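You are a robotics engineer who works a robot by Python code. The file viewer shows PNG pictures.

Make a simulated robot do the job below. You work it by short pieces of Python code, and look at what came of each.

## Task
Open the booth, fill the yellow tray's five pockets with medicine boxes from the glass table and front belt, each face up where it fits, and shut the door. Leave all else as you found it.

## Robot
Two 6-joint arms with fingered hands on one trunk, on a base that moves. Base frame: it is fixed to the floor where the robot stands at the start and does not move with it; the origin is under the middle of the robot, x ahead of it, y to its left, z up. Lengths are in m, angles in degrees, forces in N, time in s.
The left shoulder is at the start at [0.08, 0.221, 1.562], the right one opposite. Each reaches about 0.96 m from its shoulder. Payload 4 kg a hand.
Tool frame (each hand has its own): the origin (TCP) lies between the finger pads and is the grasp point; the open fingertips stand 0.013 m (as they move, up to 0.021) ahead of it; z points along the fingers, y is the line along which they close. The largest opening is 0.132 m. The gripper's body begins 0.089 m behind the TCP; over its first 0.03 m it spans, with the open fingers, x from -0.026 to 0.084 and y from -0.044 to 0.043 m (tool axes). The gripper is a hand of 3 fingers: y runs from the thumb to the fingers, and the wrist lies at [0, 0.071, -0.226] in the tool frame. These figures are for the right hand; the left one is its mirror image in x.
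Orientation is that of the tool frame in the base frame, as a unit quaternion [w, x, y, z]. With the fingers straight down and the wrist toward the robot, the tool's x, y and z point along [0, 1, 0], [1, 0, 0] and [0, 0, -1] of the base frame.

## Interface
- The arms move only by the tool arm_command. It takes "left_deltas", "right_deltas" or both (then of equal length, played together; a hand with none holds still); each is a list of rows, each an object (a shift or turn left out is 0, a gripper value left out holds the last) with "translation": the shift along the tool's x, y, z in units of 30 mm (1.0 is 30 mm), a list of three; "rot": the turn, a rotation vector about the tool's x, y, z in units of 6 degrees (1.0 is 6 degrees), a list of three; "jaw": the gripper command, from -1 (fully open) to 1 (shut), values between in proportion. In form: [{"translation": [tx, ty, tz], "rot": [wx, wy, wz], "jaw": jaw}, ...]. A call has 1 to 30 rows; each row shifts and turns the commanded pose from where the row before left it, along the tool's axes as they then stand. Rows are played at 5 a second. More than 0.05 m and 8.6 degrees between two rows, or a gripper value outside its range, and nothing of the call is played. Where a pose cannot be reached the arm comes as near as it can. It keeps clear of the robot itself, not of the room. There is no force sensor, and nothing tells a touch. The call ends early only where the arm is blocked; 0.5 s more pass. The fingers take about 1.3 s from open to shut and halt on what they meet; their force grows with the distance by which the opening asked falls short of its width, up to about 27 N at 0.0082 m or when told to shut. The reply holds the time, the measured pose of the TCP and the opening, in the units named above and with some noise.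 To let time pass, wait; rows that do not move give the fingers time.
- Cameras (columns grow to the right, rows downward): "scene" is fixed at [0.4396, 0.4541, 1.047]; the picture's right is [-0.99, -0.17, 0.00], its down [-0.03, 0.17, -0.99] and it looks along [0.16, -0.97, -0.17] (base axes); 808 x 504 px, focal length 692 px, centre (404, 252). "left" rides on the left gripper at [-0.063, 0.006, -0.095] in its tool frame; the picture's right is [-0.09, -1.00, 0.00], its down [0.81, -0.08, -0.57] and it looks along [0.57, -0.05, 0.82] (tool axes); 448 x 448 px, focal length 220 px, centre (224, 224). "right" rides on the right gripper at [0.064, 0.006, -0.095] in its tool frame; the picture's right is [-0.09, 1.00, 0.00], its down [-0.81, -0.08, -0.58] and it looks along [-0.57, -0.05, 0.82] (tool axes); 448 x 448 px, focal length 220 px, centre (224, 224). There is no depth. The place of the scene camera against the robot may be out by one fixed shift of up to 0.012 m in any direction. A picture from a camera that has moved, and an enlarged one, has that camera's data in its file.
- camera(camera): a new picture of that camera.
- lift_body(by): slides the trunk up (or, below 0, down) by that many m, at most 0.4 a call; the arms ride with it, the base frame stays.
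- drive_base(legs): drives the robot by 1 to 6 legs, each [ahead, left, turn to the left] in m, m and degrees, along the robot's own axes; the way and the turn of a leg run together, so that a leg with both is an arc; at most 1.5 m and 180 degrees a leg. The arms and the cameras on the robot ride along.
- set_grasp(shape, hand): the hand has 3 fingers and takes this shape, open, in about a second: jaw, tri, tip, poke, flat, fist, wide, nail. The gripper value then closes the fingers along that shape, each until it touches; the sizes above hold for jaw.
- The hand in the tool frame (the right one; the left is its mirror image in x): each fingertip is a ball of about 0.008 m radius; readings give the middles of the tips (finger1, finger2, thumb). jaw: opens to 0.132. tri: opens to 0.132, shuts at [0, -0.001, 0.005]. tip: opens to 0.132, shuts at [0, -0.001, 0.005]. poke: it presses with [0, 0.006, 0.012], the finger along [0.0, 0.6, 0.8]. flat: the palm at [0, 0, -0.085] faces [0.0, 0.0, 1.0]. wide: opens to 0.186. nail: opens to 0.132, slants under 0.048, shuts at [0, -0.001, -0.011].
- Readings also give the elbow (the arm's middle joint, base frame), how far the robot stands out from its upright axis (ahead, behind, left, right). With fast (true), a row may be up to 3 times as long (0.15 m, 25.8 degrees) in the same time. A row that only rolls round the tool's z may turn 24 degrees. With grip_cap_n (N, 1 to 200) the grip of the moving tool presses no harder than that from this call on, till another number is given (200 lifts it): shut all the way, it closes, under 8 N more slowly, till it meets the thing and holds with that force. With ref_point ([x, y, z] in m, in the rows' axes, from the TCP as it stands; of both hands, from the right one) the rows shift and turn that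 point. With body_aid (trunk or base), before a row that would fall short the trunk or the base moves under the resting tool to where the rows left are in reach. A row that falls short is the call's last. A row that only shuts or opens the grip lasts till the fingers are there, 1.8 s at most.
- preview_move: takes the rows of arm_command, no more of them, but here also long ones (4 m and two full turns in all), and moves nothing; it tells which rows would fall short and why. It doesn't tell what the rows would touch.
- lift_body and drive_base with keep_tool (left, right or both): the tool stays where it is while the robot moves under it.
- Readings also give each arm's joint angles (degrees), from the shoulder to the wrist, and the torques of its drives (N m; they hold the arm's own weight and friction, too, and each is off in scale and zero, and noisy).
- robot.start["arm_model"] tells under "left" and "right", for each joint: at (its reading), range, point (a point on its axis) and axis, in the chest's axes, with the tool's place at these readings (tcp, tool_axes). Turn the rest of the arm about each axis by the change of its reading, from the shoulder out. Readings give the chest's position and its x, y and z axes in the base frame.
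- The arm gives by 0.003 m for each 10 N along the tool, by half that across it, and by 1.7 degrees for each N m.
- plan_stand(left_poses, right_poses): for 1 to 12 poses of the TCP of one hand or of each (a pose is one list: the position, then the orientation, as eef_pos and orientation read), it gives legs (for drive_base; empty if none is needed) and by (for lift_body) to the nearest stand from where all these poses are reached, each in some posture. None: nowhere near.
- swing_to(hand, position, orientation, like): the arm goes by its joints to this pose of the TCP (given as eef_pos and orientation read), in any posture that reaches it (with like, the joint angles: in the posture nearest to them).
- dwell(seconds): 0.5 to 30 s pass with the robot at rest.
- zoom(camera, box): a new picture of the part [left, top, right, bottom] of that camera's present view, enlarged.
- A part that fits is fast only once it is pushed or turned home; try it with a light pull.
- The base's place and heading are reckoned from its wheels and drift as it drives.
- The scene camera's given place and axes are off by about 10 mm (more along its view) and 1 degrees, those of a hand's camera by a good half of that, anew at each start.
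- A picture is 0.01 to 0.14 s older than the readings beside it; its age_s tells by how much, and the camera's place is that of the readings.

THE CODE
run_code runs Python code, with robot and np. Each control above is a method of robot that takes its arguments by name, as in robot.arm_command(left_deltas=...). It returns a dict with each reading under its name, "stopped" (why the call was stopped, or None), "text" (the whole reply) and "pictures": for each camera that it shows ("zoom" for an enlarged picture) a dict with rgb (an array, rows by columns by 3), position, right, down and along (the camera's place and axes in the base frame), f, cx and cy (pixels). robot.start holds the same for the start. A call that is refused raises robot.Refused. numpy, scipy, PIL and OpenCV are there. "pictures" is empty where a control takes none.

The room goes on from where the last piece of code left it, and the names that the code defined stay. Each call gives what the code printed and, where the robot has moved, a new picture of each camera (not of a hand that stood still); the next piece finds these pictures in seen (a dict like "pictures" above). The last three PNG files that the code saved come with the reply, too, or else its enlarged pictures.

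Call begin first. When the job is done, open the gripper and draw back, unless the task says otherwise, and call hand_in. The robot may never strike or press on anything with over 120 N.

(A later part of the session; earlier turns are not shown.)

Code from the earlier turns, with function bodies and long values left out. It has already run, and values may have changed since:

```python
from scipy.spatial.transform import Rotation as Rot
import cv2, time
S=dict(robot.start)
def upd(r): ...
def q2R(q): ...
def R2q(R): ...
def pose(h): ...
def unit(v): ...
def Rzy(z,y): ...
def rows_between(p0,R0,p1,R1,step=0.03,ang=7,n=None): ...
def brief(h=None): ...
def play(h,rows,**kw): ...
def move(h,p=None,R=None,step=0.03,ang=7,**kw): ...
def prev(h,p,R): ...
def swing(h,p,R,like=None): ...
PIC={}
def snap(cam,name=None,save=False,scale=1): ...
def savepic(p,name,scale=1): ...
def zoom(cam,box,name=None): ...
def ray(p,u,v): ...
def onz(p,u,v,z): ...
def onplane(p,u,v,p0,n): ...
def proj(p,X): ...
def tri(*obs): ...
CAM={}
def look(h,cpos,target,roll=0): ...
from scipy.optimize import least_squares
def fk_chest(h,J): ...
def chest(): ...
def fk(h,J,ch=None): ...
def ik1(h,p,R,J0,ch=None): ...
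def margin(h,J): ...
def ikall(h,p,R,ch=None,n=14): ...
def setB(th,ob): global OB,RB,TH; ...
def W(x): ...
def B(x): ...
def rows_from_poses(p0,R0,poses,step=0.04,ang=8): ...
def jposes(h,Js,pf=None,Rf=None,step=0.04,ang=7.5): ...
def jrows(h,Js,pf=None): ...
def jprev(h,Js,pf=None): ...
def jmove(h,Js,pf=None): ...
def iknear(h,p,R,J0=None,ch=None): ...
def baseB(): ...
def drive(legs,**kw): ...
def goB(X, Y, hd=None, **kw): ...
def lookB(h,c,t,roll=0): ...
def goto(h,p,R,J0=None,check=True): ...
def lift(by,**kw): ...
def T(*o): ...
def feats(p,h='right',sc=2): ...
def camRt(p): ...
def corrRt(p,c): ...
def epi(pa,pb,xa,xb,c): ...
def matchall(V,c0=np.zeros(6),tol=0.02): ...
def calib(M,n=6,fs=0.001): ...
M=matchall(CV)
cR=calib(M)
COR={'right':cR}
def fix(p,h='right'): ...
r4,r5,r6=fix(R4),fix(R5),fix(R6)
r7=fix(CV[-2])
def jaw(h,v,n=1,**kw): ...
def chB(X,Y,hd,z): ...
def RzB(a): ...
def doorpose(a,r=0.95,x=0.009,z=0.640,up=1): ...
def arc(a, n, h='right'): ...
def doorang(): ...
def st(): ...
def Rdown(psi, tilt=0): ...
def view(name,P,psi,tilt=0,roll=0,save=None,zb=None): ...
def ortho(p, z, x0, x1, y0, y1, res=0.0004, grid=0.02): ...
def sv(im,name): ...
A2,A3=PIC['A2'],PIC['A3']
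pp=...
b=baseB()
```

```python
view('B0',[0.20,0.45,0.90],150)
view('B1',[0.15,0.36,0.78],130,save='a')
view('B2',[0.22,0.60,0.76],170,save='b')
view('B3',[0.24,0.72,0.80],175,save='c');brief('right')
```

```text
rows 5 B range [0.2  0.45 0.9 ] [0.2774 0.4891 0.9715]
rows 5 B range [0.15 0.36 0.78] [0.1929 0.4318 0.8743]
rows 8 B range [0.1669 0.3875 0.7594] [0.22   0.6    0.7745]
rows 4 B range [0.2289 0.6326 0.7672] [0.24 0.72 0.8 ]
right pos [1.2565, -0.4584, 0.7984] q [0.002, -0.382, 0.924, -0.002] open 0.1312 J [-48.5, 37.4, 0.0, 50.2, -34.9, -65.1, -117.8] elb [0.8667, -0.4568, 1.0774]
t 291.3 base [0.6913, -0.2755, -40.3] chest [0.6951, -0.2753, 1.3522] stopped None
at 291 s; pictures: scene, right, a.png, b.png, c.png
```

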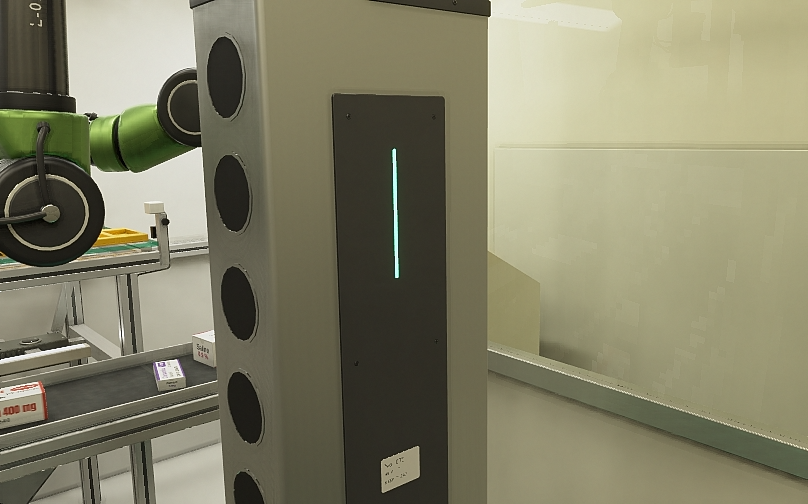

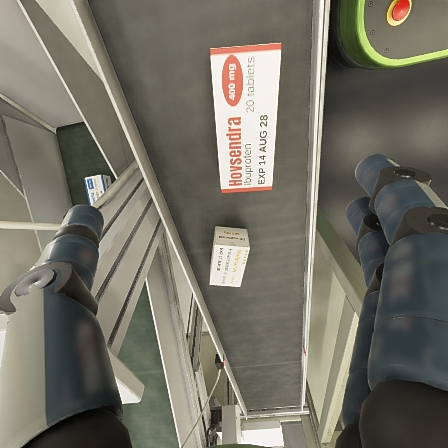

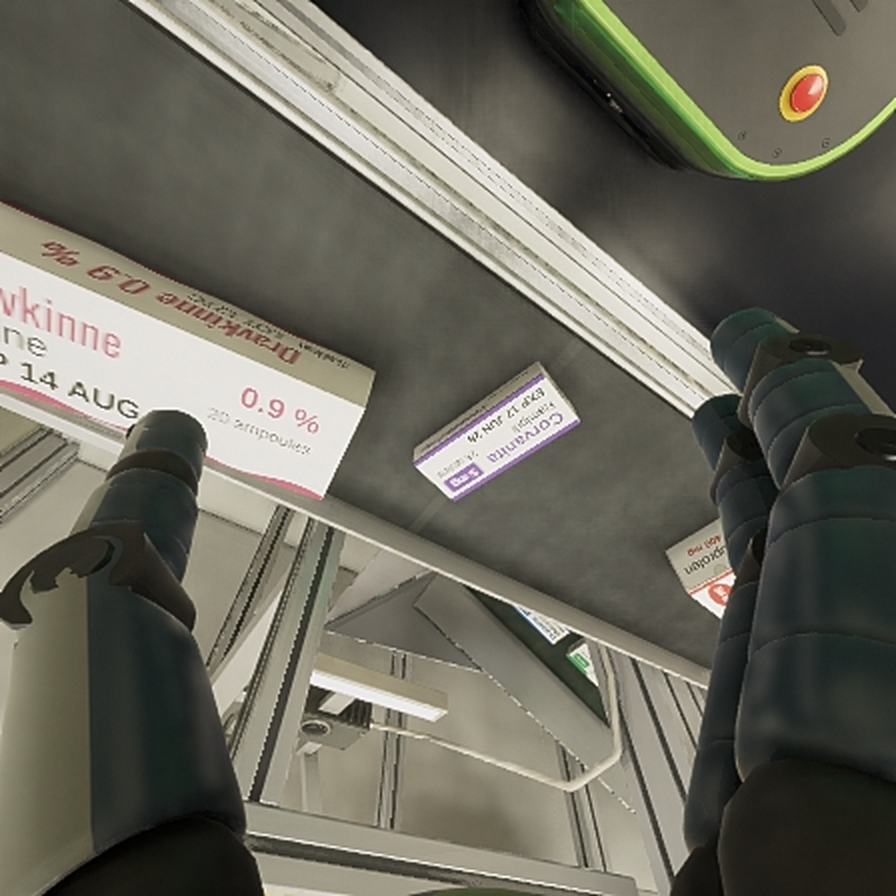

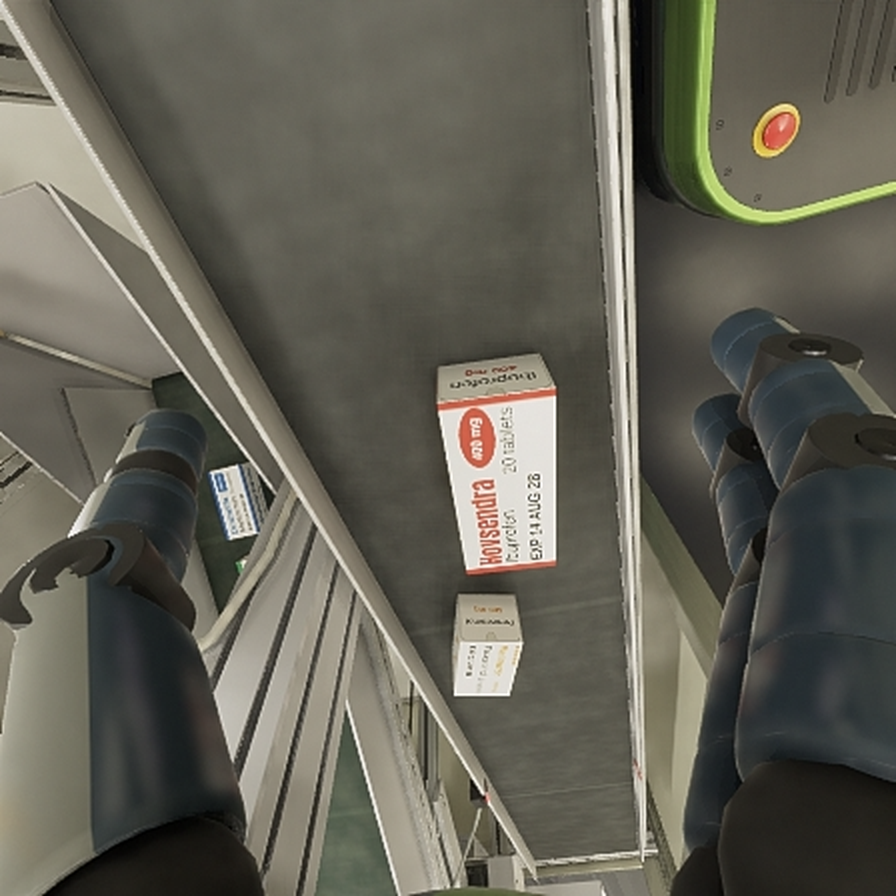

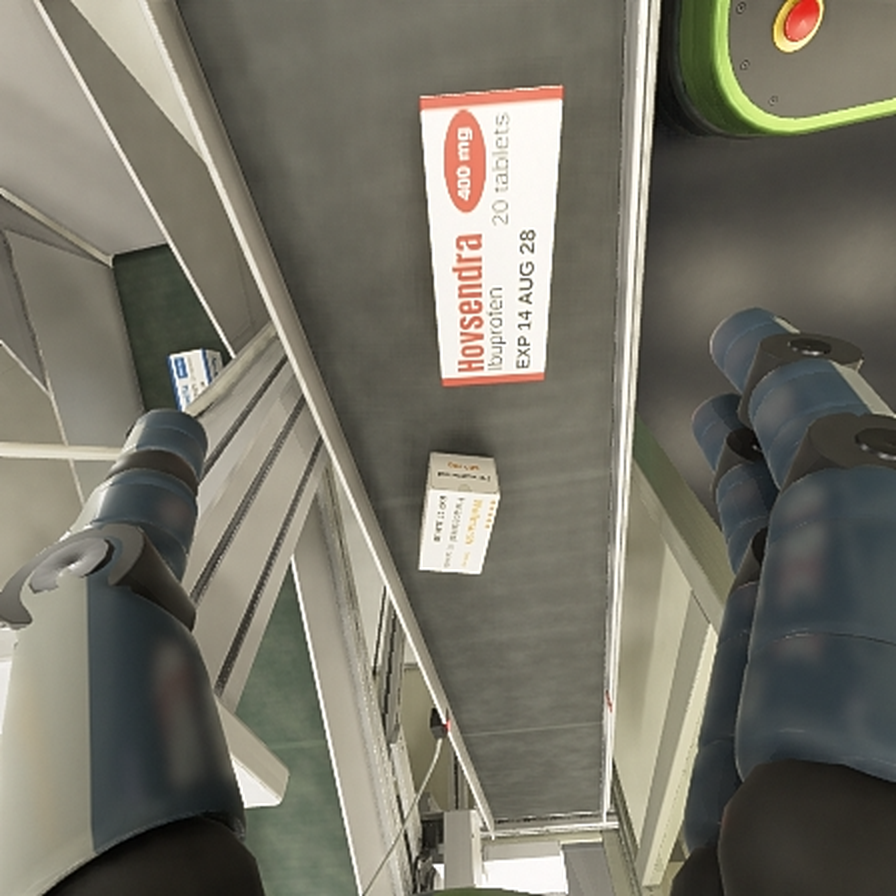

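```python
def corner(b,s):
    cx,cy,yaw,L,Wd,zt,zb=b
    v=RzB(yaw)@np.array([s[0]*L/2,s[1]*Wd/2,0]); return np.array([cx+v[0],cy+v[1],zt if s[2] else zb])
def fitbox(obs,b0,fixed={},sc=2):
    free=[i for i in range(7) if i not in fixed]
    def full(x):
        b=np.array(b0,float); b[free]=x
        for k,v in fixed.items(): b[k]=v
        return b
    def f(x):
        b=full(x); return np.concatenate([proj(p,W(corner(b,s)))*sc-np.array([u,v]) for p,s,u,v in obs]+[1e-3*(x-np.array(b0)[free])])
    s=least_squares(f,np.array(b0,float)[free],x_scale=np.array([.01,.01,1,.01,.01,.01,.01])[free]); b=full(s.x)
    print('c %.4f %.4f yaw %.1f L %.4f W %.4f zt %.4f zb %.4f H %.4f'%(*b,b[5]-b[6]),'rms px',np.sqrt(np.mean(s.fun[:2*len(obs)]**2)).round(2)); return b
def drawbox(p,bs,sc=2,crop=None,col=(0,255,0)):
    im=np.ascontiguousarray(cv2.resize(np.asarray(p['rgb']).astype(np.uint8),None,fx=sc,fy=sc,interpolation=cv2.INTER_CUBIC))
    for b in bs:
        c=[(1,1),(1,-1),(-1,-1),(-1,1)]
        for i in range(4):
            for e in(((*c[i],1),(*c[(i+1)%4],1)),((*c[i],0),(*c[(i+1)%4],0)),((*c[i],1),(*c[i],0))):
                a,d=[tuple(np.round((proj(p,W(corner(b,s)))*sc-0.5)*16).astype(int).tolist()) for s in e]
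                cv2.line(im,a,d,col,1,cv2.LINE_AA,4)
    return im
B1,B2,B3=PIC['B1'],PIC['B2'],PIC['B3']
# yaw 90: +L = +Y, +W = -X
red=fitbox([(B2,(-1,-1,1),438,405),(B2,(-1,1,1),556,390),(B2,(1,1,1),555,566),(B2,(1,-1,1),467,575),(B2,(-1,-1,0),438,366),(B2,(-1,1,0),540,353),
 (B3,(-1,-1,1),419,97),(B3,(-1,1,1),563,86),(B3,(1,1,1),544,380),(B3,(1,-1,1),442,385)],[.23,.72,90,.12,.05,.66,.62])
org=fitbox([(B2,(-1,-1,1),454,642),(B2,(-1,1,1),523,642),(B2,(1,1,1),510,696),(B2,(1,-1,1),454,695),(B2,(-1,-1,0),457,594),(B2,(-1,1,0),514,595),
 (B3,(-1,-1,1),426,489),(B3,(-1,1,1),500,494),(B3,(1,1,1),480,574),(B3,(1,-1,1),419,570),(B3,(-1,-1,0),431,452),(B3,(-1,1,0),495,458)],[.27,.9,80,.08,.04,.66,.62])
pur=fitbox([(B1,(1,-1,1),415,463),(B1,(-1,-1,1),547,373),(B1,(-1,1,1),580,421),(B1,(1,1,1),454,501),(B1,(1,-1,0),415,448),(B1,(-1,-1,0),538,362),
 (A2,(-1,-1,1),737,10),(A2,(1,-1,1),606,6),(A2,(1,1,1),593,80),(A2,(-1,1,1),716,87),(A3,(-1,-1,1),791,149),(A3,(1,-1,1),678,147),(A3,(1,1,1),670,204),(A3,(-1,1,1),778,204)],[.22,.44,-15,.1,.04,.64,.62])
view('B4',[0.22,0.45,0.90],150)
view('B5',[0.20,0.22,0.85],110,save='a')
view('B6',[0.14,0.12,0.80],70,save='b');brief('right')
```

```text
c 0.2158 0.7148 yaw 82.3 L 0.1335 W 0.0596 zt 0.6632 zb 0.6175 H 0.0457 rms px 0.48
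c 0.2696 0.9034 yaw 72.5 L 0.0864 W 0.0516 zt 0.6616 zb 0.6176 H 0.0439 rms px 1.16
c 0.2180 0.4448 yaw -16.3 L 0.1052 W 0.0447 zt 0.6376 zb 0.6203 H 0.0173 rms px 1.65
rows 9 B range [0.22  0.45  0.808] [0.2636 0.6903 0.9   ]
rows 7 B range [0.2  0.22 0.85] [0.2282 0.4177 0.8929]
rows 6 B range [0.14 0.12 0.8 ] [0.1917 0.2021 0.8408]
right pos [0.7964, -0.8554, 0.8016] q [-0.002, 0.496, 0.868, -0.002] open 0.1312 J [12.7, 4.1, 0.0, 99.9, -41.7, -105.0, -94.2] elb [0.6524, -0.5456, 0.9805]
t 301.5 base [0.6913, -0.2755, -40.3] chest [0.6931, -0.2755, 1.352] stopped None
at 302 s; pictures: scene, right, a.png, b.png
```

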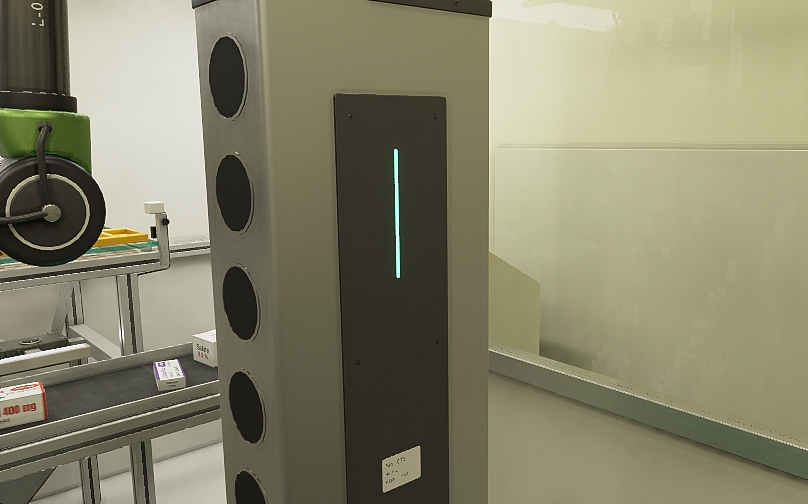

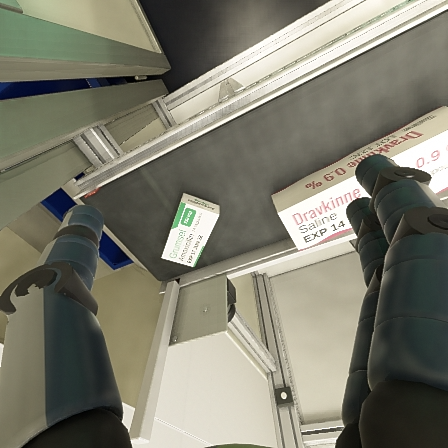

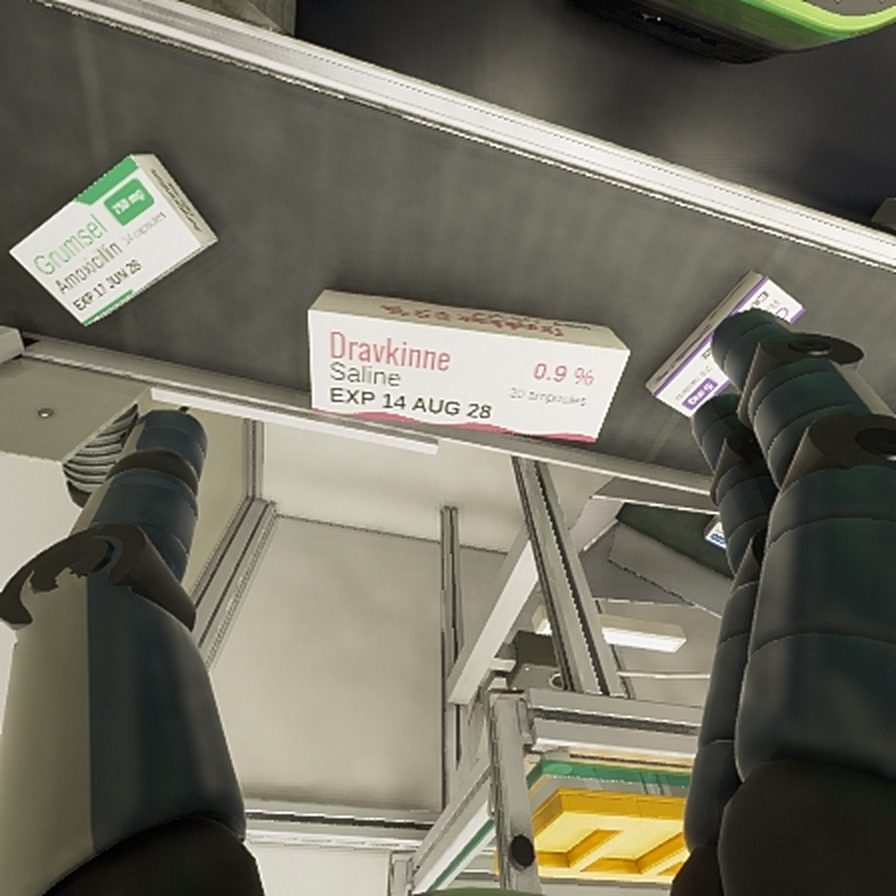

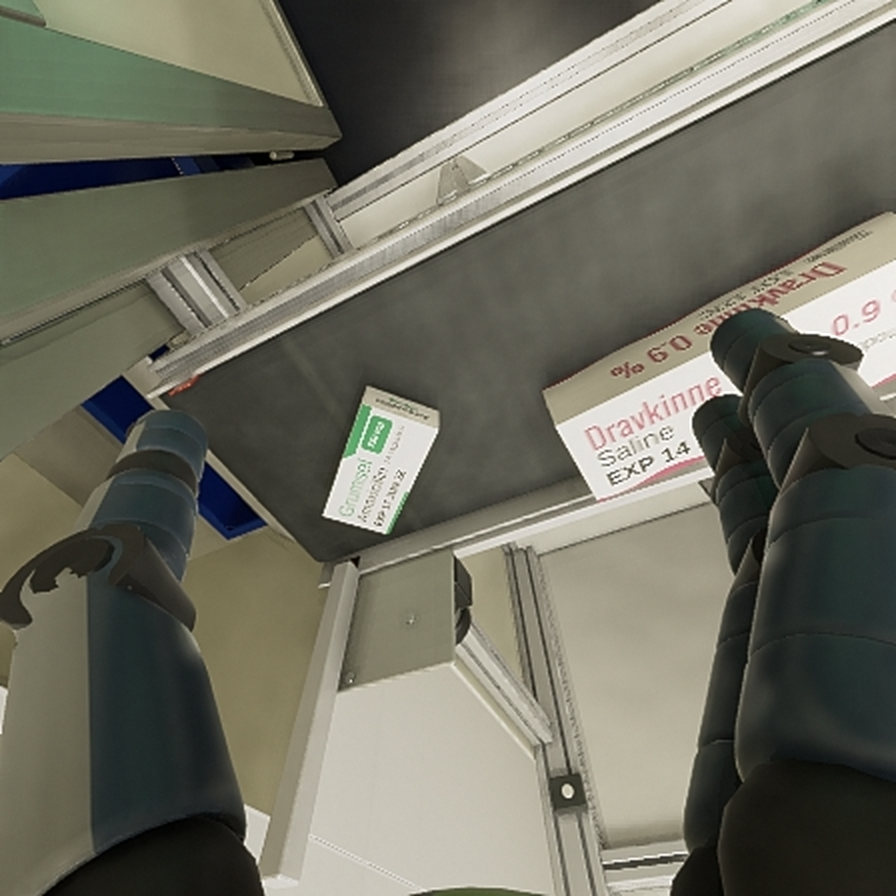

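```python
B5,B6=PIC['B5'],PIC['B6']
grn=fitbox([(B5,(-1,-1,1),131,155),(B5,(-1,1,1),203,248),(B5,(1,1,1),84,325),(B5,(1,-1,1),9,250),(B5,(-1,-1,0),154,154),(B5,(-1,1,0),217,240),
 (B6,(-1,-1,1),362,402),(B6,(-1,1,1),440,429),(B6,(1,1,1),389,535),(B6,(1,-1,1),323,517),(B6,(-1,-1,0),367,386),(B6,(-1,1,0),439,411)],[.24,.02,-40,.1,.055,.645,.62])
sal=fitbox([(B5,(-1,1,1),307,309),(B5,(1,1,1),630,351),(B5,(1,-1,1),597,441),(B5,(-1,-1,1),311,408),(B5,(-1,1,0),324,290),(B5,(1,1,0),611,328),(B6,(-1,1,1),556,422),(B6,(-1,-1,1),596,500),(B6,(-1,1,0),543,391)],[.26,.27,90,.2,.07,.68,.62])
print('post',B(onz(B6,340/2,566/2,0.65)),B(onz(B6,358/2,570/2,0.65)),'plate',T((B6,411,620),(B5,45,412)))
for nm,pts in (('front rail',[(150,393),(896,25)]),('back',[(350,566),(700,470)])): print(nm,[B(onz(B6,u/2,v/2,0.645)) for u,v in pts])
sv(ortho(A3,0.846,0.46,0.65,0.33,0.73,0.0004),'a')
sv(ortho(A2,0.846,0.46,0.65,0.33,0.73,0.0004),'b')
```

```text
c 0.2434 0.0132 yaw -48.8 L 0.1091 W 0.0543 zt 0.6468 zb 0.6229 H 0.0240 rms px 1.06
c 0.2692 0.2542 yaw 95.5 L 0.2135 W 0.0728 zt 0.6692 zb 0.6254 H 0.0438 rms px 1.53
post [ 0.3108 -0.0625  0.65  ] [ 0.3219 -0.0516  0.65  ] plate (array([ 0.334 , -0.0034,  0.7057]), array([0.0006, 0.0006]))
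front rail [array([ 0.1214, -0.0827,  0.645 ]), array([0.1314, 0.3375, 0.645 ])]
back [array([ 0.3192, -0.0589,  0.645 ]), array([0.3441, 0.2288, 0.645 ])]
at 302 s; pictures: a.png, b.png
```

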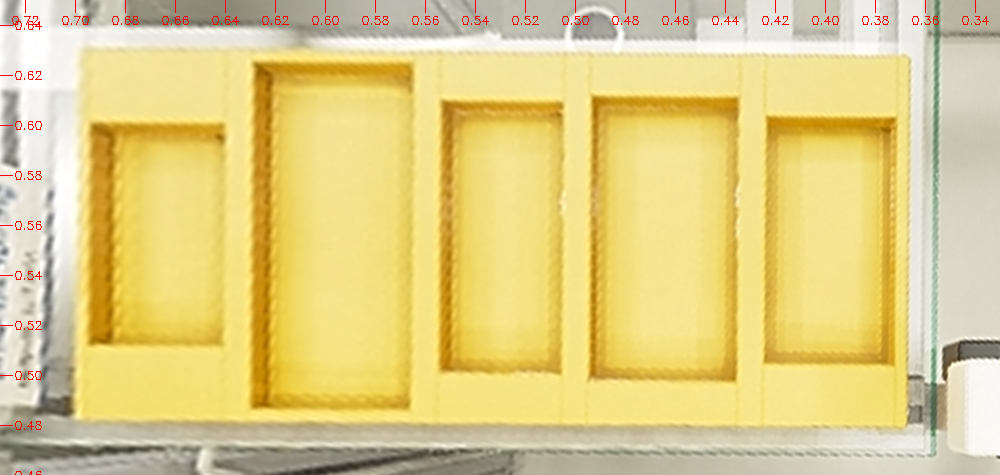

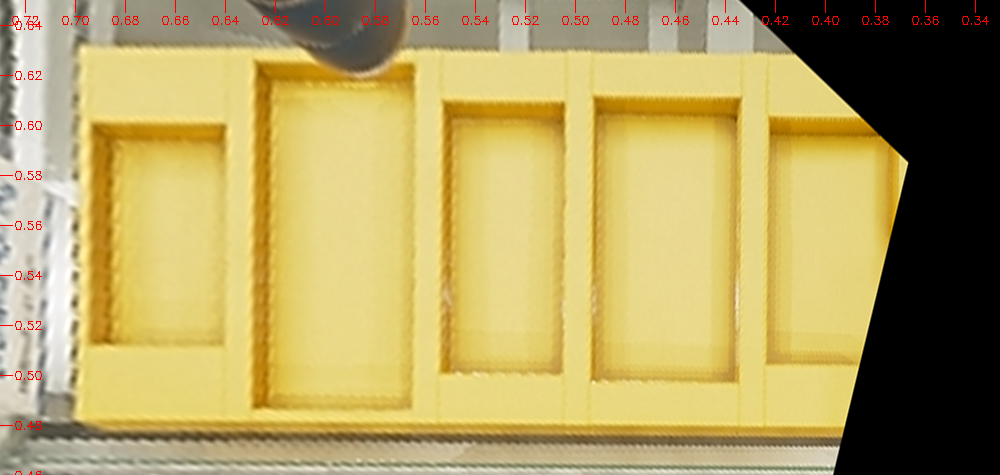

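```python
V2=[PIC[k]['raw'] for k in('A2','A3','A6','B0','B1','B2','B3','B4','B5','B6')]
M2=matchall(V2,cR,0.008); print(len(M2))
c2=calib(M2); c3=calib(M+M2+M2)
bb=np.r_[baseB()[:2],0]
X,e=T((A2,803,164),(B1,803,93),(B2,777,130),(B3,799,19)); print('estop',X-bb,e)
for z in(0.05,0.1,0.2,0.28): print(z,B(onz(B2,634/2,100/2,z))-bb,B(onz(B2,667/2,100/2,z))-bb,B(onz(B3,660/2,30/2,z))-bb)
print('hinge',T((B6,281,155),(B5,262,-40)))
```

```text
28
n 913 med before 0.0033396540240359504 after 0.0010985808438377957 rot deg [0.4928 0.3193 1.0858] t mm [0.2313 7.5184 0.065 ] []
n 7583 med before 0.0034224639754390036 after 0.001159975836739872 rot deg [0.2952 0.2448 1.069 ] t mm [0.1794 5.2133 0.5461] []
estop [0.1534 0.133  0.2636] [0.0004 0.0003 0.0002 0.0002]
0.05 [0.2302 0.0718 0.05  ] [0.1838 0.0847 0.05  ] [0.2139 0.0969 0.05  ]
0.1 [0.248  0.0698 0.1   ] [0.2044 0.0819 0.1   ] [0.2331 0.1007 0.1   ]
0.2 [0.2834 0.066  0.2   ] [0.2456 0.0765 0.2   ] [0.2717 0.1084 0.2   ]
0.28 [0.3117 0.0629 0.28  ] [0.2785 0.0721 0.28  ] [0.3025 0.1145 0.28  ]
hinge (array([-0.0367, -0.1452, -0.1306]), array([0.0019, 0.0019]))
at 302 s; pictures: none, as the robot has not moved
```

```python
def snapavg(n=4,zb=None,h='right'):
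    ps=[snap(h) for i in range(n)]
    Rm=Rot.from_matrix([camRt(p)[0] for p in ps]).mean().as_matrix(); tm=np.mean([p['position'] for p in ps],0)
    q=dict(ps[-1]); q.update(rgb=np.mean([p['rgb'] for p in ps],0).round().astype(np.uint8),position=tm,right=Rm[:,0],down=Rm[:,1],along=Rm[:,2])
    q['sd']=(np.std([p['position'] for p in ps],0),np.degrees(np.std([Rot.from_matrix(Rm.T@camRt(p)[0]).as_rotvec() for p in ps],0)))
    if zb is None: return q
    z=dict(zoom(h,zb)); z.update(position=tm,right=Rm[:,0],down=Rm[:,1],along=Rm[:,2]); return q,z
q=snapavg(6); print(q['sd'])
z=zoom('right',[100,50,324,274]); print({k:v for k,v in z.items() if k!='rgb'},q['along'])
V3=[]
tgt=np.array([0.23,0.40,0.64])
view('B7',[0.18,0.25,0.85],110)
for psi,tilt,roll,d in((75,0,0,0.22),(100,0,20,0.20),(130,0,0,0.18),(160,0,0,0.18),(170,0,25,0.2),(150,20,10,0.2),(120,25,25,0.2),(90,20,35,0.22),(140,-10,0,0.28)):
    R=Rdown(psi,tilt)@Rot.from_euler('y',roll,degrees=True).as_matrix()
    al=R@CAM['right'][1][:,2]; cp=W(tgt)-al*(d+0.06); p=cp-R@CAM['right'][0]
    J,e=iknear('right',p,R); print(psi,tilt,roll,B(p),np.round(J),round(e,4))
```

```text
(array([0., 0., 0.]), array([0., 0., 0.]))
{'position': array([ 0.768 , -0.7969,  0.8971]), 'right': array([ 0.9049,  0.4255, -0.0056]), 'down': array([ 0.3516, -0.7401,  0.5733]), 'along': array([ 0.2398, -0.5207, -0.8193]), 'f': 439.7, 'cx': 248.0, 'cy': 348.0, 'age_s': 0.032} [ 0.2398 -0.5207 -0.8193]
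rows 6 B range [0.1508 0.1416 0.8093] [0.18 0.25 0.85]
move err [ 0.0008  0.0037 -0.0019] ang 0.4
75 0 0 [0.1378 0.4336 0.7729] [ -28.    8.    0.   86.  -32. -115.  -58.] 0.0387
100 0 20 [0.1882 0.4003 0.779 ] [ -23.   23.    0.   68.  -38. -114.  -94.] 0.0
130 0 0 [0.1686 0.357  0.7403] [ -20.   -0.    0.   95.  -38.  -81. -108.] 0.0
160 0 0 [0.1983 0.332  0.7403] [ -12.   -1.    0.   96.  -23.  -61. -143.] 0.0
170 0 25 [0.2176 0.3729 0.7821] [ -27.   10.    0.   86.  -41.  -75. -149.] 0.0
150 20 10 [0.1491 0.3478 0.7487] [ -27.  -12.    0.  103.  -53.  -64. -109.] 0.0
120 25 25 [0.1439 0.3921 0.7566] [-34.   3.   0.  91. -52. -99. -91.] 0.0
90 20 35 [0.17   0.4086 0.7937] [ -23.   19.    0.   74.  -36. -115.  -84.] 0.0305
140 -10 0 [0.1691 0.3062 0.8355] [ -11.    4.    0.  107.  -28.  -93. -138.] 0.0
at 305 s; pictures: scene, right, 293_zoom.png
```

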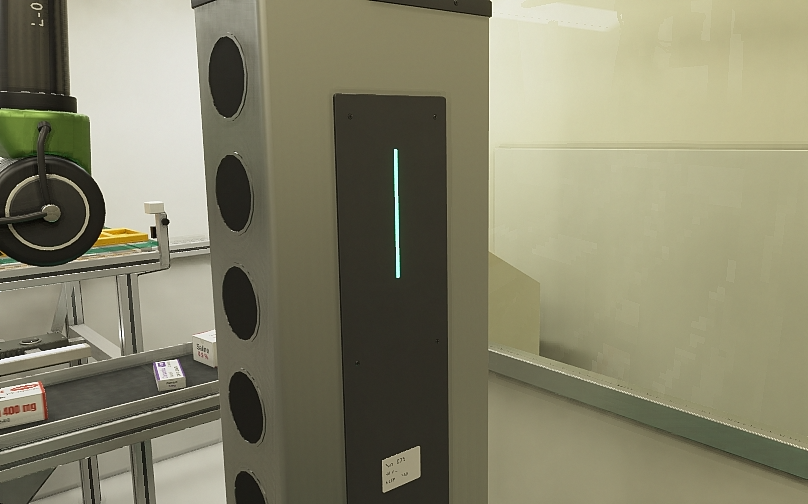

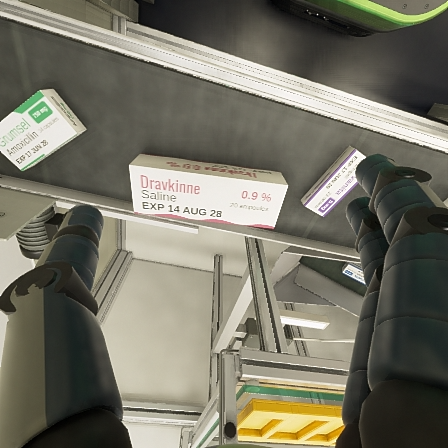

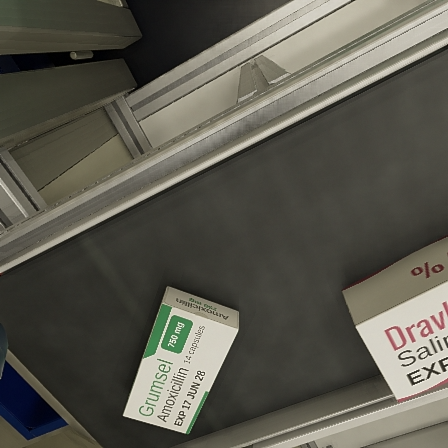

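```python
def settle(h='right',n=3):
    ps=[];Rs=[]
    for i in range(n):
        upd(robot.dwell(seconds=0.5)); p,R=pose(h); ps.append(p);Rs.append(R)
    p=np.mean(ps,0);R=Rot.from_matrix(Rs).mean().as_matrix()
    S[h+'_eef_pos']=p.tolist(); S[h+'_orientation']=R2q(R); return p,R
def snapavg(n=3,zb=None,h='right'):
    ps=[]
    for i in range(n):
        upd(robot.dwell(seconds=0.5)); ps.append(snap(h))
    Rm=Rot.from_matrix([camRt(p)[0] for p in ps]).mean().as_matrix(); tm=np.mean([p['position'] for p in ps],0)
    q=dict(ps[-1]); q.update(position=tm,right=Rm[:,0],down=Rm[:,1],along=Rm[:,2])
    q['sd']=(np.std([p['position'] for p in ps],0),np.degrees(np.std([Rot.from_matrix(Rm.T@camRt(p)[0]).as_rotvec() for p in ps],0)))
    if zb is None: return q
    z=dict(zoom(h,zb)); z.update(position=tm,right=Rm[:,0],down=Rm[:,1],along=Rm[:,2]); return q,z
def goto(h,p,R,J0=None,verbose=False):
    J,e=iknear(h,p,R,J0)
    if e>0.002: print('IK fail',J,e); return False
    rows,ps=jrows(h,[J],p); rr=rows
    if len(rows)>30:
        k=int(np.ceil(len(ps)/29)); rr=rows_from_poses(*pose(h),ps[k-1::k]+[ps[-1]],1,100)
    t=robot.preview_move(**{h+'_deltas':rr})['text']
    if 'every row' not in t: print(J,t); return False
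    r=play(h,rows)
    if r['stopped']: return False
    settle(h,1); move(h,p,R); return True
for psi,tilt,roll,d in((105,0,20,0.20),(130,0,0,0.2),(160,0,0,0.2),(170,0,25,0.2),(150,20,10,0.22),(120,25,25,0.22),(140,-10,0,0.28)):
    R=Rdown(psi,tilt)@Rot.from_euler('y',roll,degrees=True).as_matrix()
    al=R@CAM['right'][1][:,2]; cp=W(tgt)-al*(d+0.06); p=cp-R@CAM['right'][0]
    if goto('right',p,R):
        upd(robot.dwell(seconds=0.5)); q,z=snapavg(5,[112,80,336,304]); V3+= [q,z]; print(q['sd'])
M3=matchall(V3,cR,0.012); print(len(M3))
c4=calib(M3); c5=calib(M+M2+M3+M3)
```

```text
(array([0., 0., 0.]), array([0.0012, 0.0002, 0.0015]))
(array([0., 0., 0.]), array([0.001 , 0.002 , 0.0007]))
(array([0., 0., 0.]), array([0.002 , 0.0009, 0.0007]))
(array([0., 0., 0.]), array([0.002 , 0.0007, 0.    ]))
(array([0., 0., 0.]), array([0.0007, 0.0003, 0.    ]))
(array([0., 0., 0.]), array([0.001 , 0.0006, 0.001 ]))
(array([0., 0., 0.]), array([0.0014, 0.    , 0.0002]))
83
n 5683 med before 0.0022883608808725964 after 0.001010753593229428 rot deg [0.3802 1.0272 0.5077] t mm [-3.6828  4.233  -1.6086] []
n 18036 med before 0.0026778261004040986 after 0.00135974586680756 rot deg [0.1988 0.3092 1.0671] t mm [-0.3762  3.3676 -0.5618] []
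at 346 s; pictures: scene, right, 379_zoom.png, 395_zoom.png, 411_zoom.png
```

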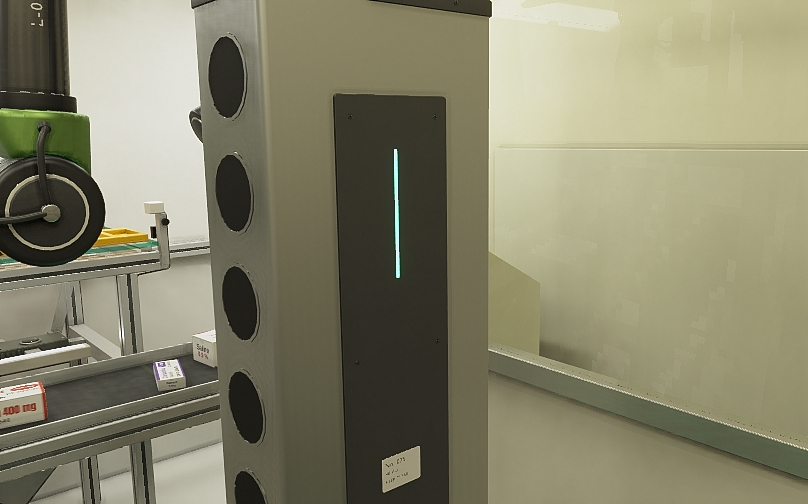

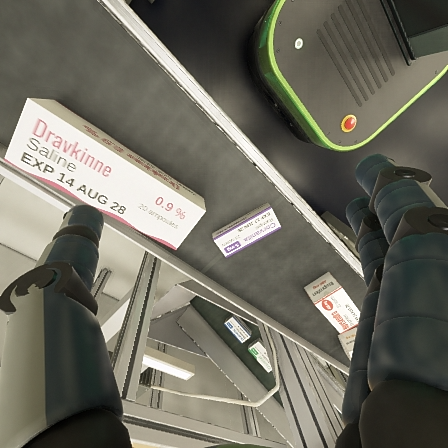

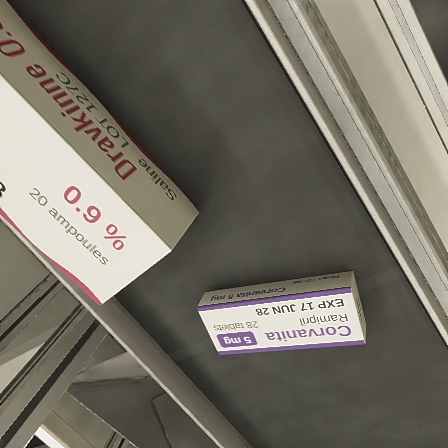

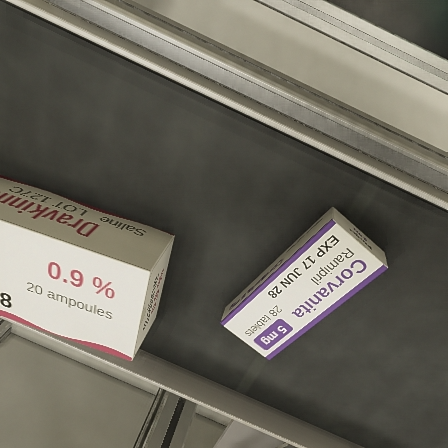

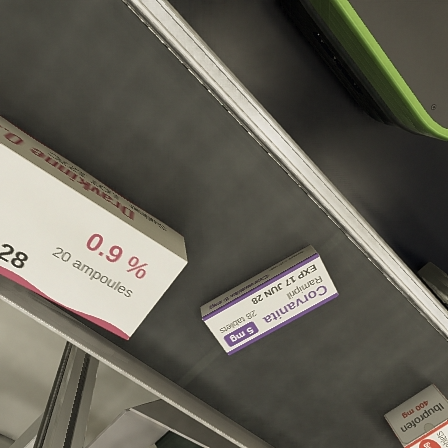

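```python
COR['right']=calib(M+M2+M2+M3)
def refix(p): return fix(p['raw']) if p.get('fixed') else fix(p)
def pic(name=None,zb=None):
    upd(robot.dwell(seconds=0.5)); p=fix(snap('right')); p['tool']=pose('right'); p['tips']=np.array(S['right_fingertips'])
    if name: PIC[name]=p
    return p
def zpic(box,name=None):
    p=fix(zoom('right',box)); p['tool']=pose('right'); p['tips']=np.array(S['right_fingertips'])
    if name: PIC[name]=p
    return p
def drawtips(im,p,sc=2):
    t,R=p['tool']
    for tp in p['tips']:
        X=t+R@tp; uv=proj(p,X)*sc; r=0.008*p['f']*sc/((X-p['position'])@p['along'])
        cv2.circle(im,(int(uv[0]),int(uv[1])),int(r),(255,255,0),1,cv2.LINE_AA)
    return im
jaw('right',0.0,2); p=pic(); z=zpic([100,110,350,360])
sv(drawtips(drawbox(z,[]),z),'a'); jaw('right',-1,2)
p=pic(); sv(drawtips(drawbox(p,[pur,sal,red]),p),'b')
```

```text
n 13266 med before 0.0028821402176779152 after 0.0013047753045396892 rot deg [0.2037 0.2803 1.0752] t mm [-0.2014  3.5134  0.3784] []
at 351 s; pictures: scene, a.png, b.png
```

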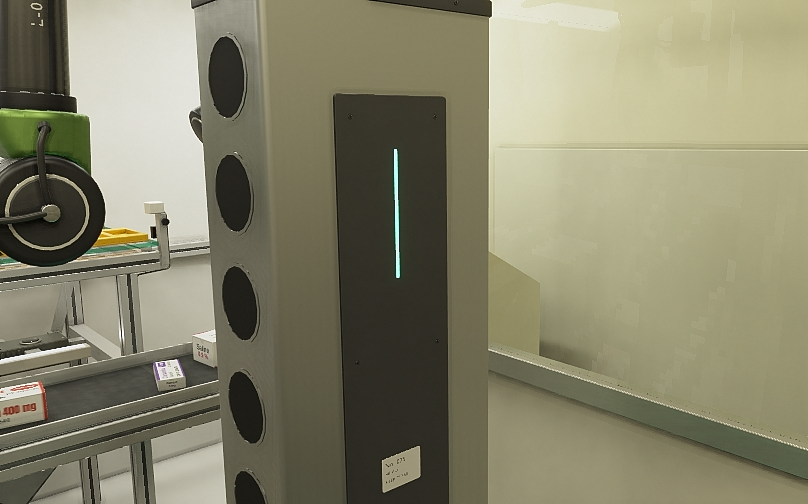

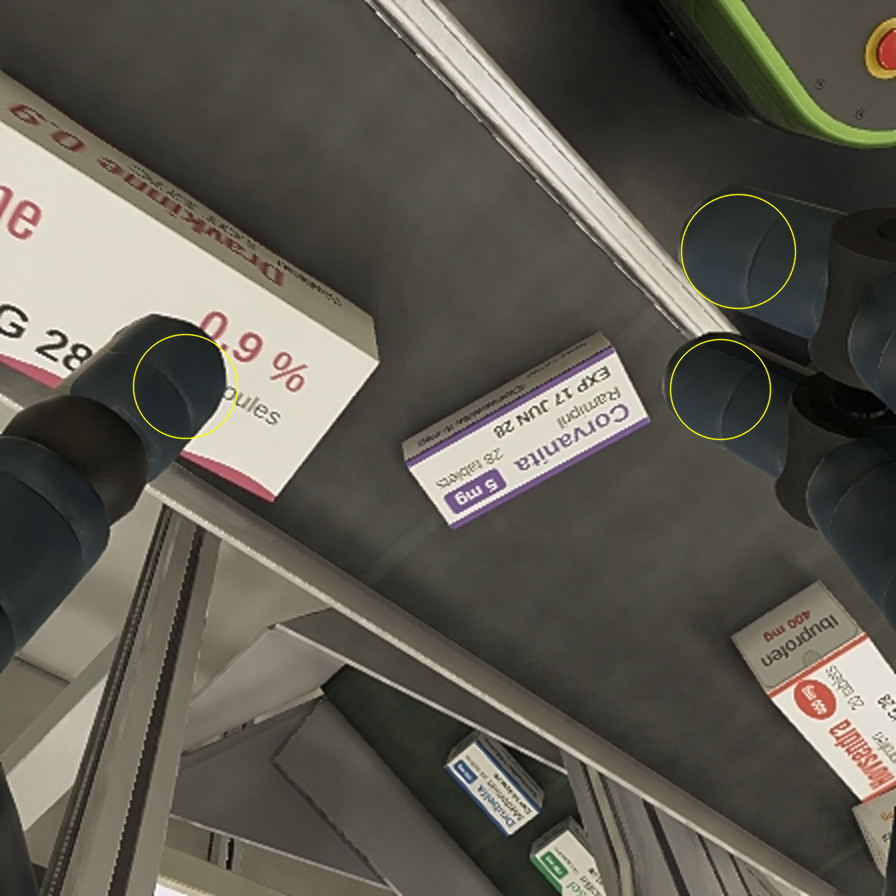

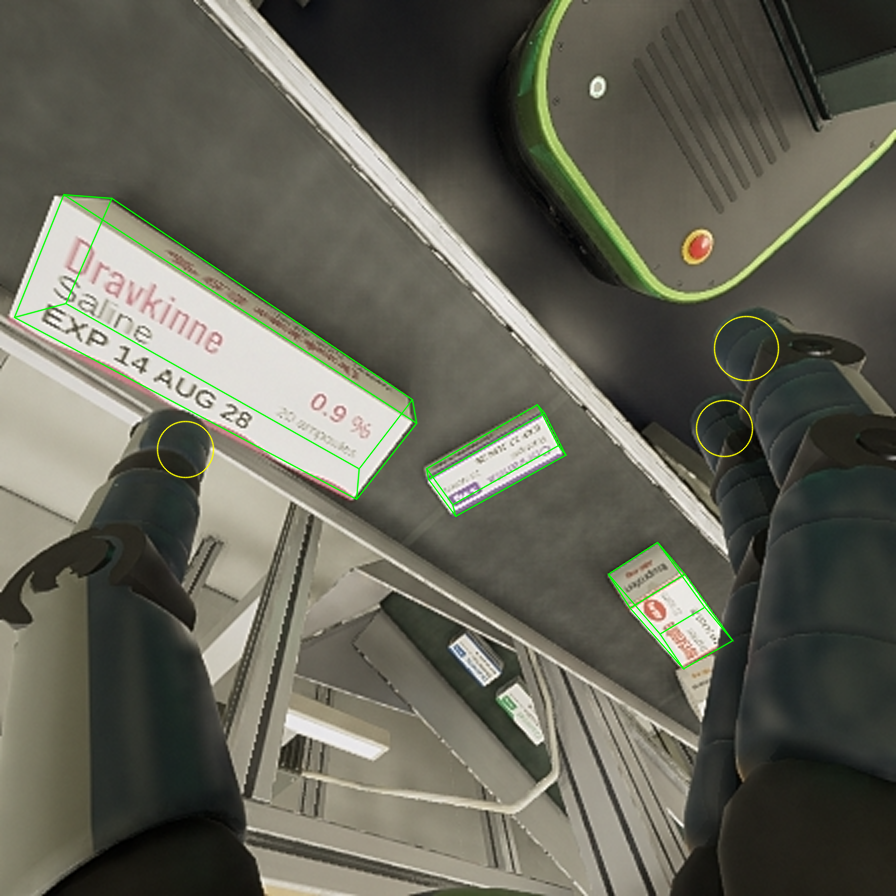

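```python
for stv in((-0.245,0.47,0,1.2),(-0.245,0.47,0,1.28),(-0.26,0.46,12,1.22)):
    print(stv)
    for nm,P,psi in(('pur',[.218,.445,.635],164),('grn',[.243,.013,.64],131),('mid',[.25,.42,.93],170),('p1',[.554,.398,.86],180),('p2',[.555,.464,.86],180),('p3',[.555,.529,.855],180),('p3up',[.555,.529,.93],180)):
        J,e=ik1('right',W(P),Rdown(psi),[-20,30,0,70,-20,-70,-150],chB(*stv)); _,_,pts=fk('right',J,chB(*stv))
        print('  ',nm,np.round(J),round(e,4),'elbow',B(pts[3]).round(2))
print('hood',T((PIC['B6'],262,878),(PIC['B6'],262,878)) if 0 else '')
print('sensor white corners',B(onz(A3,385/2,90/2,0.885)),B(onz(A3,445/2,70/2,0.885)),B(onz(A3,370/2,70/2,0.91)),B(onz(A3,443/2,50/2,0.91)))
print('white sensor',T((r4,532,446),(r7,442,340)),'tray FR',T((r4,529,470),(r7,432,366)))
```

```text
(-0.245, 0.47, 0, 1.2)
   pur [ -34.    0.    0.  102.  -30.  -76. -129.] 0.0 elbow [-0.13  0.27  0.83]
   grn [  27.    4.    0.   98.  -15.  -65. -156.] 0.0 elbow [-0.11  0.22  0.83]
   mid [ -27.   25.    0.  126.  -25. -115. -161.] 0.0 elbow [0.   0.34 0.88]
   p1 [ -13.   55.    0.   52.   -9.  -68. -167.] 0.0 elbow [0.15 0.32 1.02]
   p2 [ -18.   60.    0.   43.  -13.  -65. -160.] 0.0 elbow [0.16 0.36 1.05]
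   p3 [ -23.   71.    0.   20.  -18.  -55. -151.] 0.0 elbow [0.17 0.39 1.11]
   p3up [ -23.   71.    0.   32.  -16.  -66. -155.] 0.0 elbow [0.17 0.4  1.12]
(-0.245, 0.47, 0, 1.28)
   pur [ -34.    1.    0.   88.  -33.  -65. -122.] 0.0 elbow [-0.13  0.27  0.91]
   grn [  27.    4.    0.   84.  -18.  -52. -152.] 0.0 elbow [-0.11  0.22  0.91]
   mid [ -27.   15.    0.  123.  -24. -103. -155.] 0.0 elbow [-0.05  0.31  0.93]
   p1 [ -13.   53.    0.   43.  -10.  -57. -165.] 0.0 elbow [0.15 0.32 1.09]
   p2 [ -18.   60.    0.   29.  -15.  -52. -157.] 0.0 elbow [0.16 0.36 1.13]
   p3 [ -23.   68.    0.   12.  -21.  -43. -146.] 0.0131 elbow [0.17 0.39 1.18]
   p3up [ -23.   71.    0.   18.  -18.  -53. -151.] 0.0 elbow [0.17 0.4  1.2 ]
(-0.26, 0.46, 12, 1.22)
   pur [ -23.   -4.    0.  103.  -31.  -74. -127.] 0.0 elbow [-0.13  0.27  0.84]
   grn [  42.    1.    0.   98.  -14.  -62. -159.] 0.0 elbow [-0.1   0.24  0.85]
   mid [ -16.   19.    0.  131.  -26. -114. -160.] 0.0 elbow [0.   0.34 0.88]
   p1 [  -0.   48.    0.   63.   -8.  -72. -168.] 0.0 elbow [0.16 0.33 1.  ]
   p2 [  -6.   52.    0.   56.  -12.  -69. -162.] 0.0 elbow [0.16 0.36 1.02]
   p3 [ -11.   57.    0.   44.  -16.  -65. -155.] 0.0 elbow [0.17 0.39 1.05]
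   p3up [ -11.   60.    0.   50.  -15.  -74. -157.] 0.0 elbow [0.18 0.4  1.07]
hood 
sensor white corners [0.5002 0.3618 0.885 ] [0.4727 0.3624 0.885 ] [0.5026 0.3612 0.91  ] [0.4734 0.3632 0.91  ]
white sensor (array([0.4757, 0.3859, 0.8983]), array([0.0008, 0.0008])) tray FR (array([0.4452, 0.4218, 0.8455]), array([0.001, 0.001]))
at 351 s; pictures: none, as the robot has not moved
```

```python
JL=[102,-5,0,115,0,-110,0]
t=jprev('left',[JL]);print(t[:30])
if 'every row' in t: jmove('left',[JL])
goto('right',W([0.17,0.40,0.92]),Rdown(164))
lift(-0.125)
goB(-0.248,0.50); print(S['chest position'])
goto('right',W([0.218,0.41,0.73]),Rdown(164)); p=pic('P1'); z=zpic([112,80,336,304],'P1z'); sv(drawbox(z,[pur]),'a'); brief('right')
```

```text
rows 3 B range [-0.3158  1.1416  0.8367] [-0.2471  1.15    0.839 ]
every row is in reach
left fin
baseB [-0.2448  0.5006 -0.63  ]
[0.7427, -0.3166, 1.2281]
right pos [1.041, -0.6817, 0.7306] q [0.0, -0.293, 0.956, -0.001] open 0.1309 J [-25.8, -2.4, 0.0, 116.5, -25.6, -82.7, -142.2] elb [0.6819, -0.541, 0.8527]
t 360.1 base [0.7429, -0.3165, -40.4] chest [0.7431, -0.3168, 1.2281] stopped None
at 360 s; pictures: scene, right, left, a.png
```

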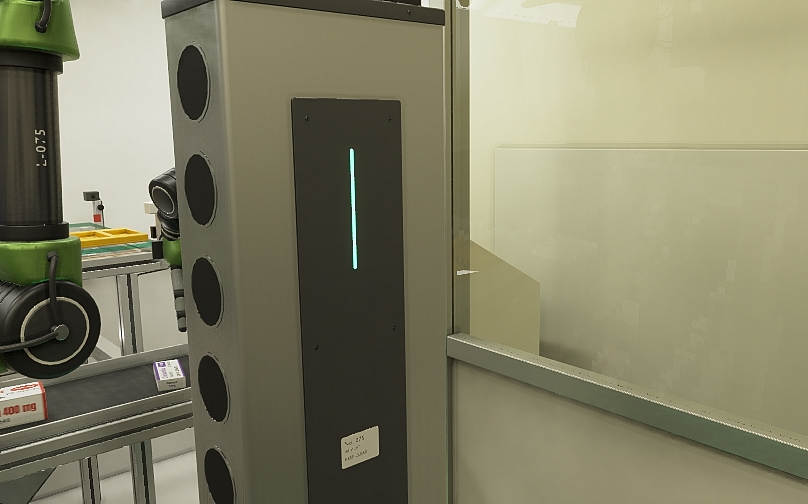

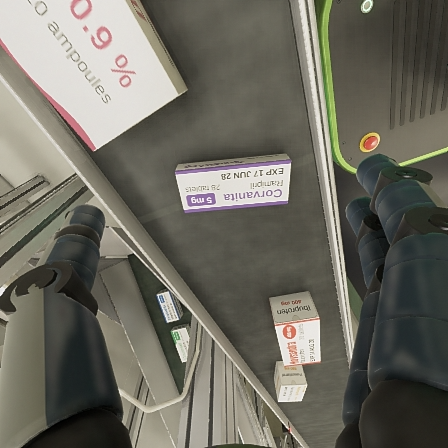

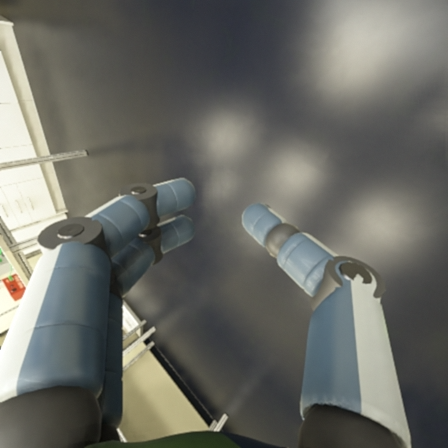

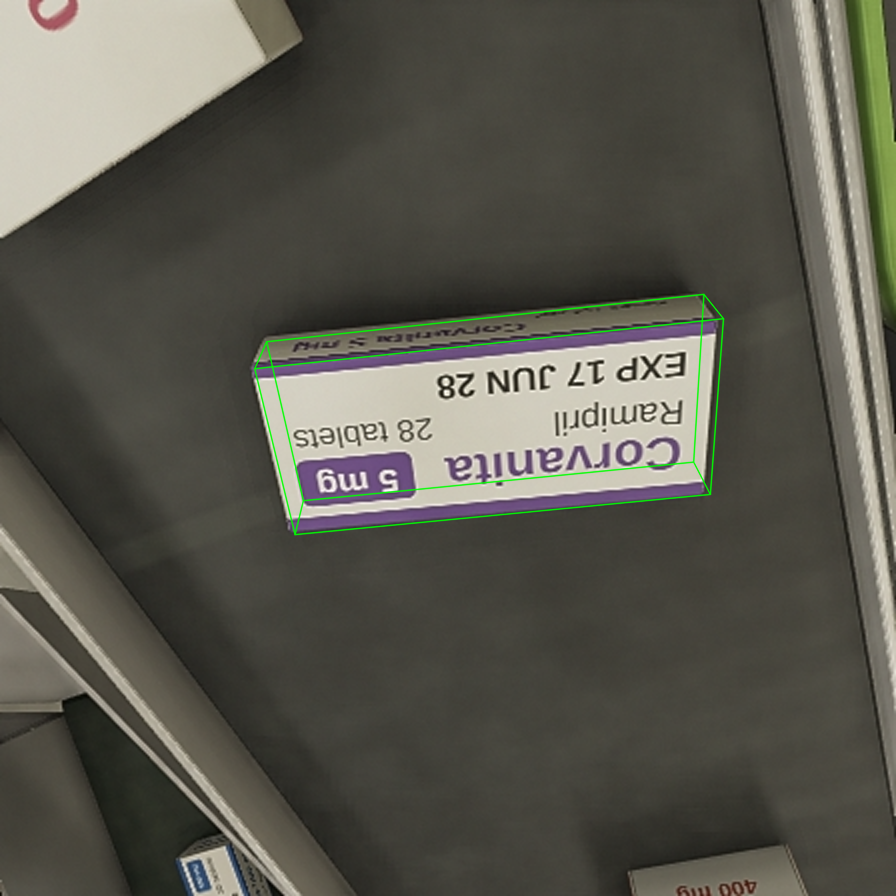

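```python
def line(h,pts,step=0.03,ang=6,**kw):
    ps=[(W(P),R) for P,R in pts]
    rows=rows_from_poses(*pose(h),ps,step,ang)
    rr=rows if len(rows)<=30 else rows_from_poses(*pose(h),ps,0.06,12)
    t=robot.preview_move(**{h+'_deltas':rr})['text']
    if 'every row' not in t: print(t); return False
    r=play(h,rows,**kw)
    if r['stopped']: return False
    return True
def fine(P,R,h='right',tol=0.0006,n=2):
    for i in range(n):
        p0,R0=settle(h,2); e=W(P)-p0; a=np.degrees(Rot.from_matrix(R0.T@R).magnitude())
        if np.linalg.norm(e)<tol and a<0.2: break
        play(h,rows_between(p0,R0,W(P),R))
    else: p0,R0=settle(h,2)
    print('at',B(p0),'err',(B(p0)-np.array(P)).round(4),'ang',round(np.degrees(Rot.from_matrix(R0.T@R).magnitude()),2))
line('right',[([0.30,0.45,0.85],Rdown(175)),([0.37,0.47,0.96],Rdown(178)),([0.50,0.47,0.97],Rdown(178))])
p=pic('T1'); z=zpic([30,0,330,300],'T1z')
line('right',[([0.555,0.44,0.95],Rdown(176))])
p=pic('T2'); z=zpic([70,0,370,300],'T2z'); savepic(p,'c',2)
sv(ortho(PIC['T1z'],0.846,0.46,0.65,0.33,0.63,0.0003),'a')
sv(ortho(PIC['T2z'],0.846,0.46,0.65,0.33,0.63,0.0003),'b'); brief('right')
```

```text
right pos [1.3192, -0.8731, 0.952] q [0.0, -0.394, 0.919, -0.002] open 0.1309 J [-14.7, 59.7, 0.0, 55.0, -12.0, -76.1, -162.9] elb [0.9715, -0.682, 1.0713]
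t 365.9 base [0.7429, -0.3165, -40.4] chest [0.7452, -0.3167, 1.2276] stopped None
at 366 s; pictures: scene, right, c.png, a.png, b.png
```

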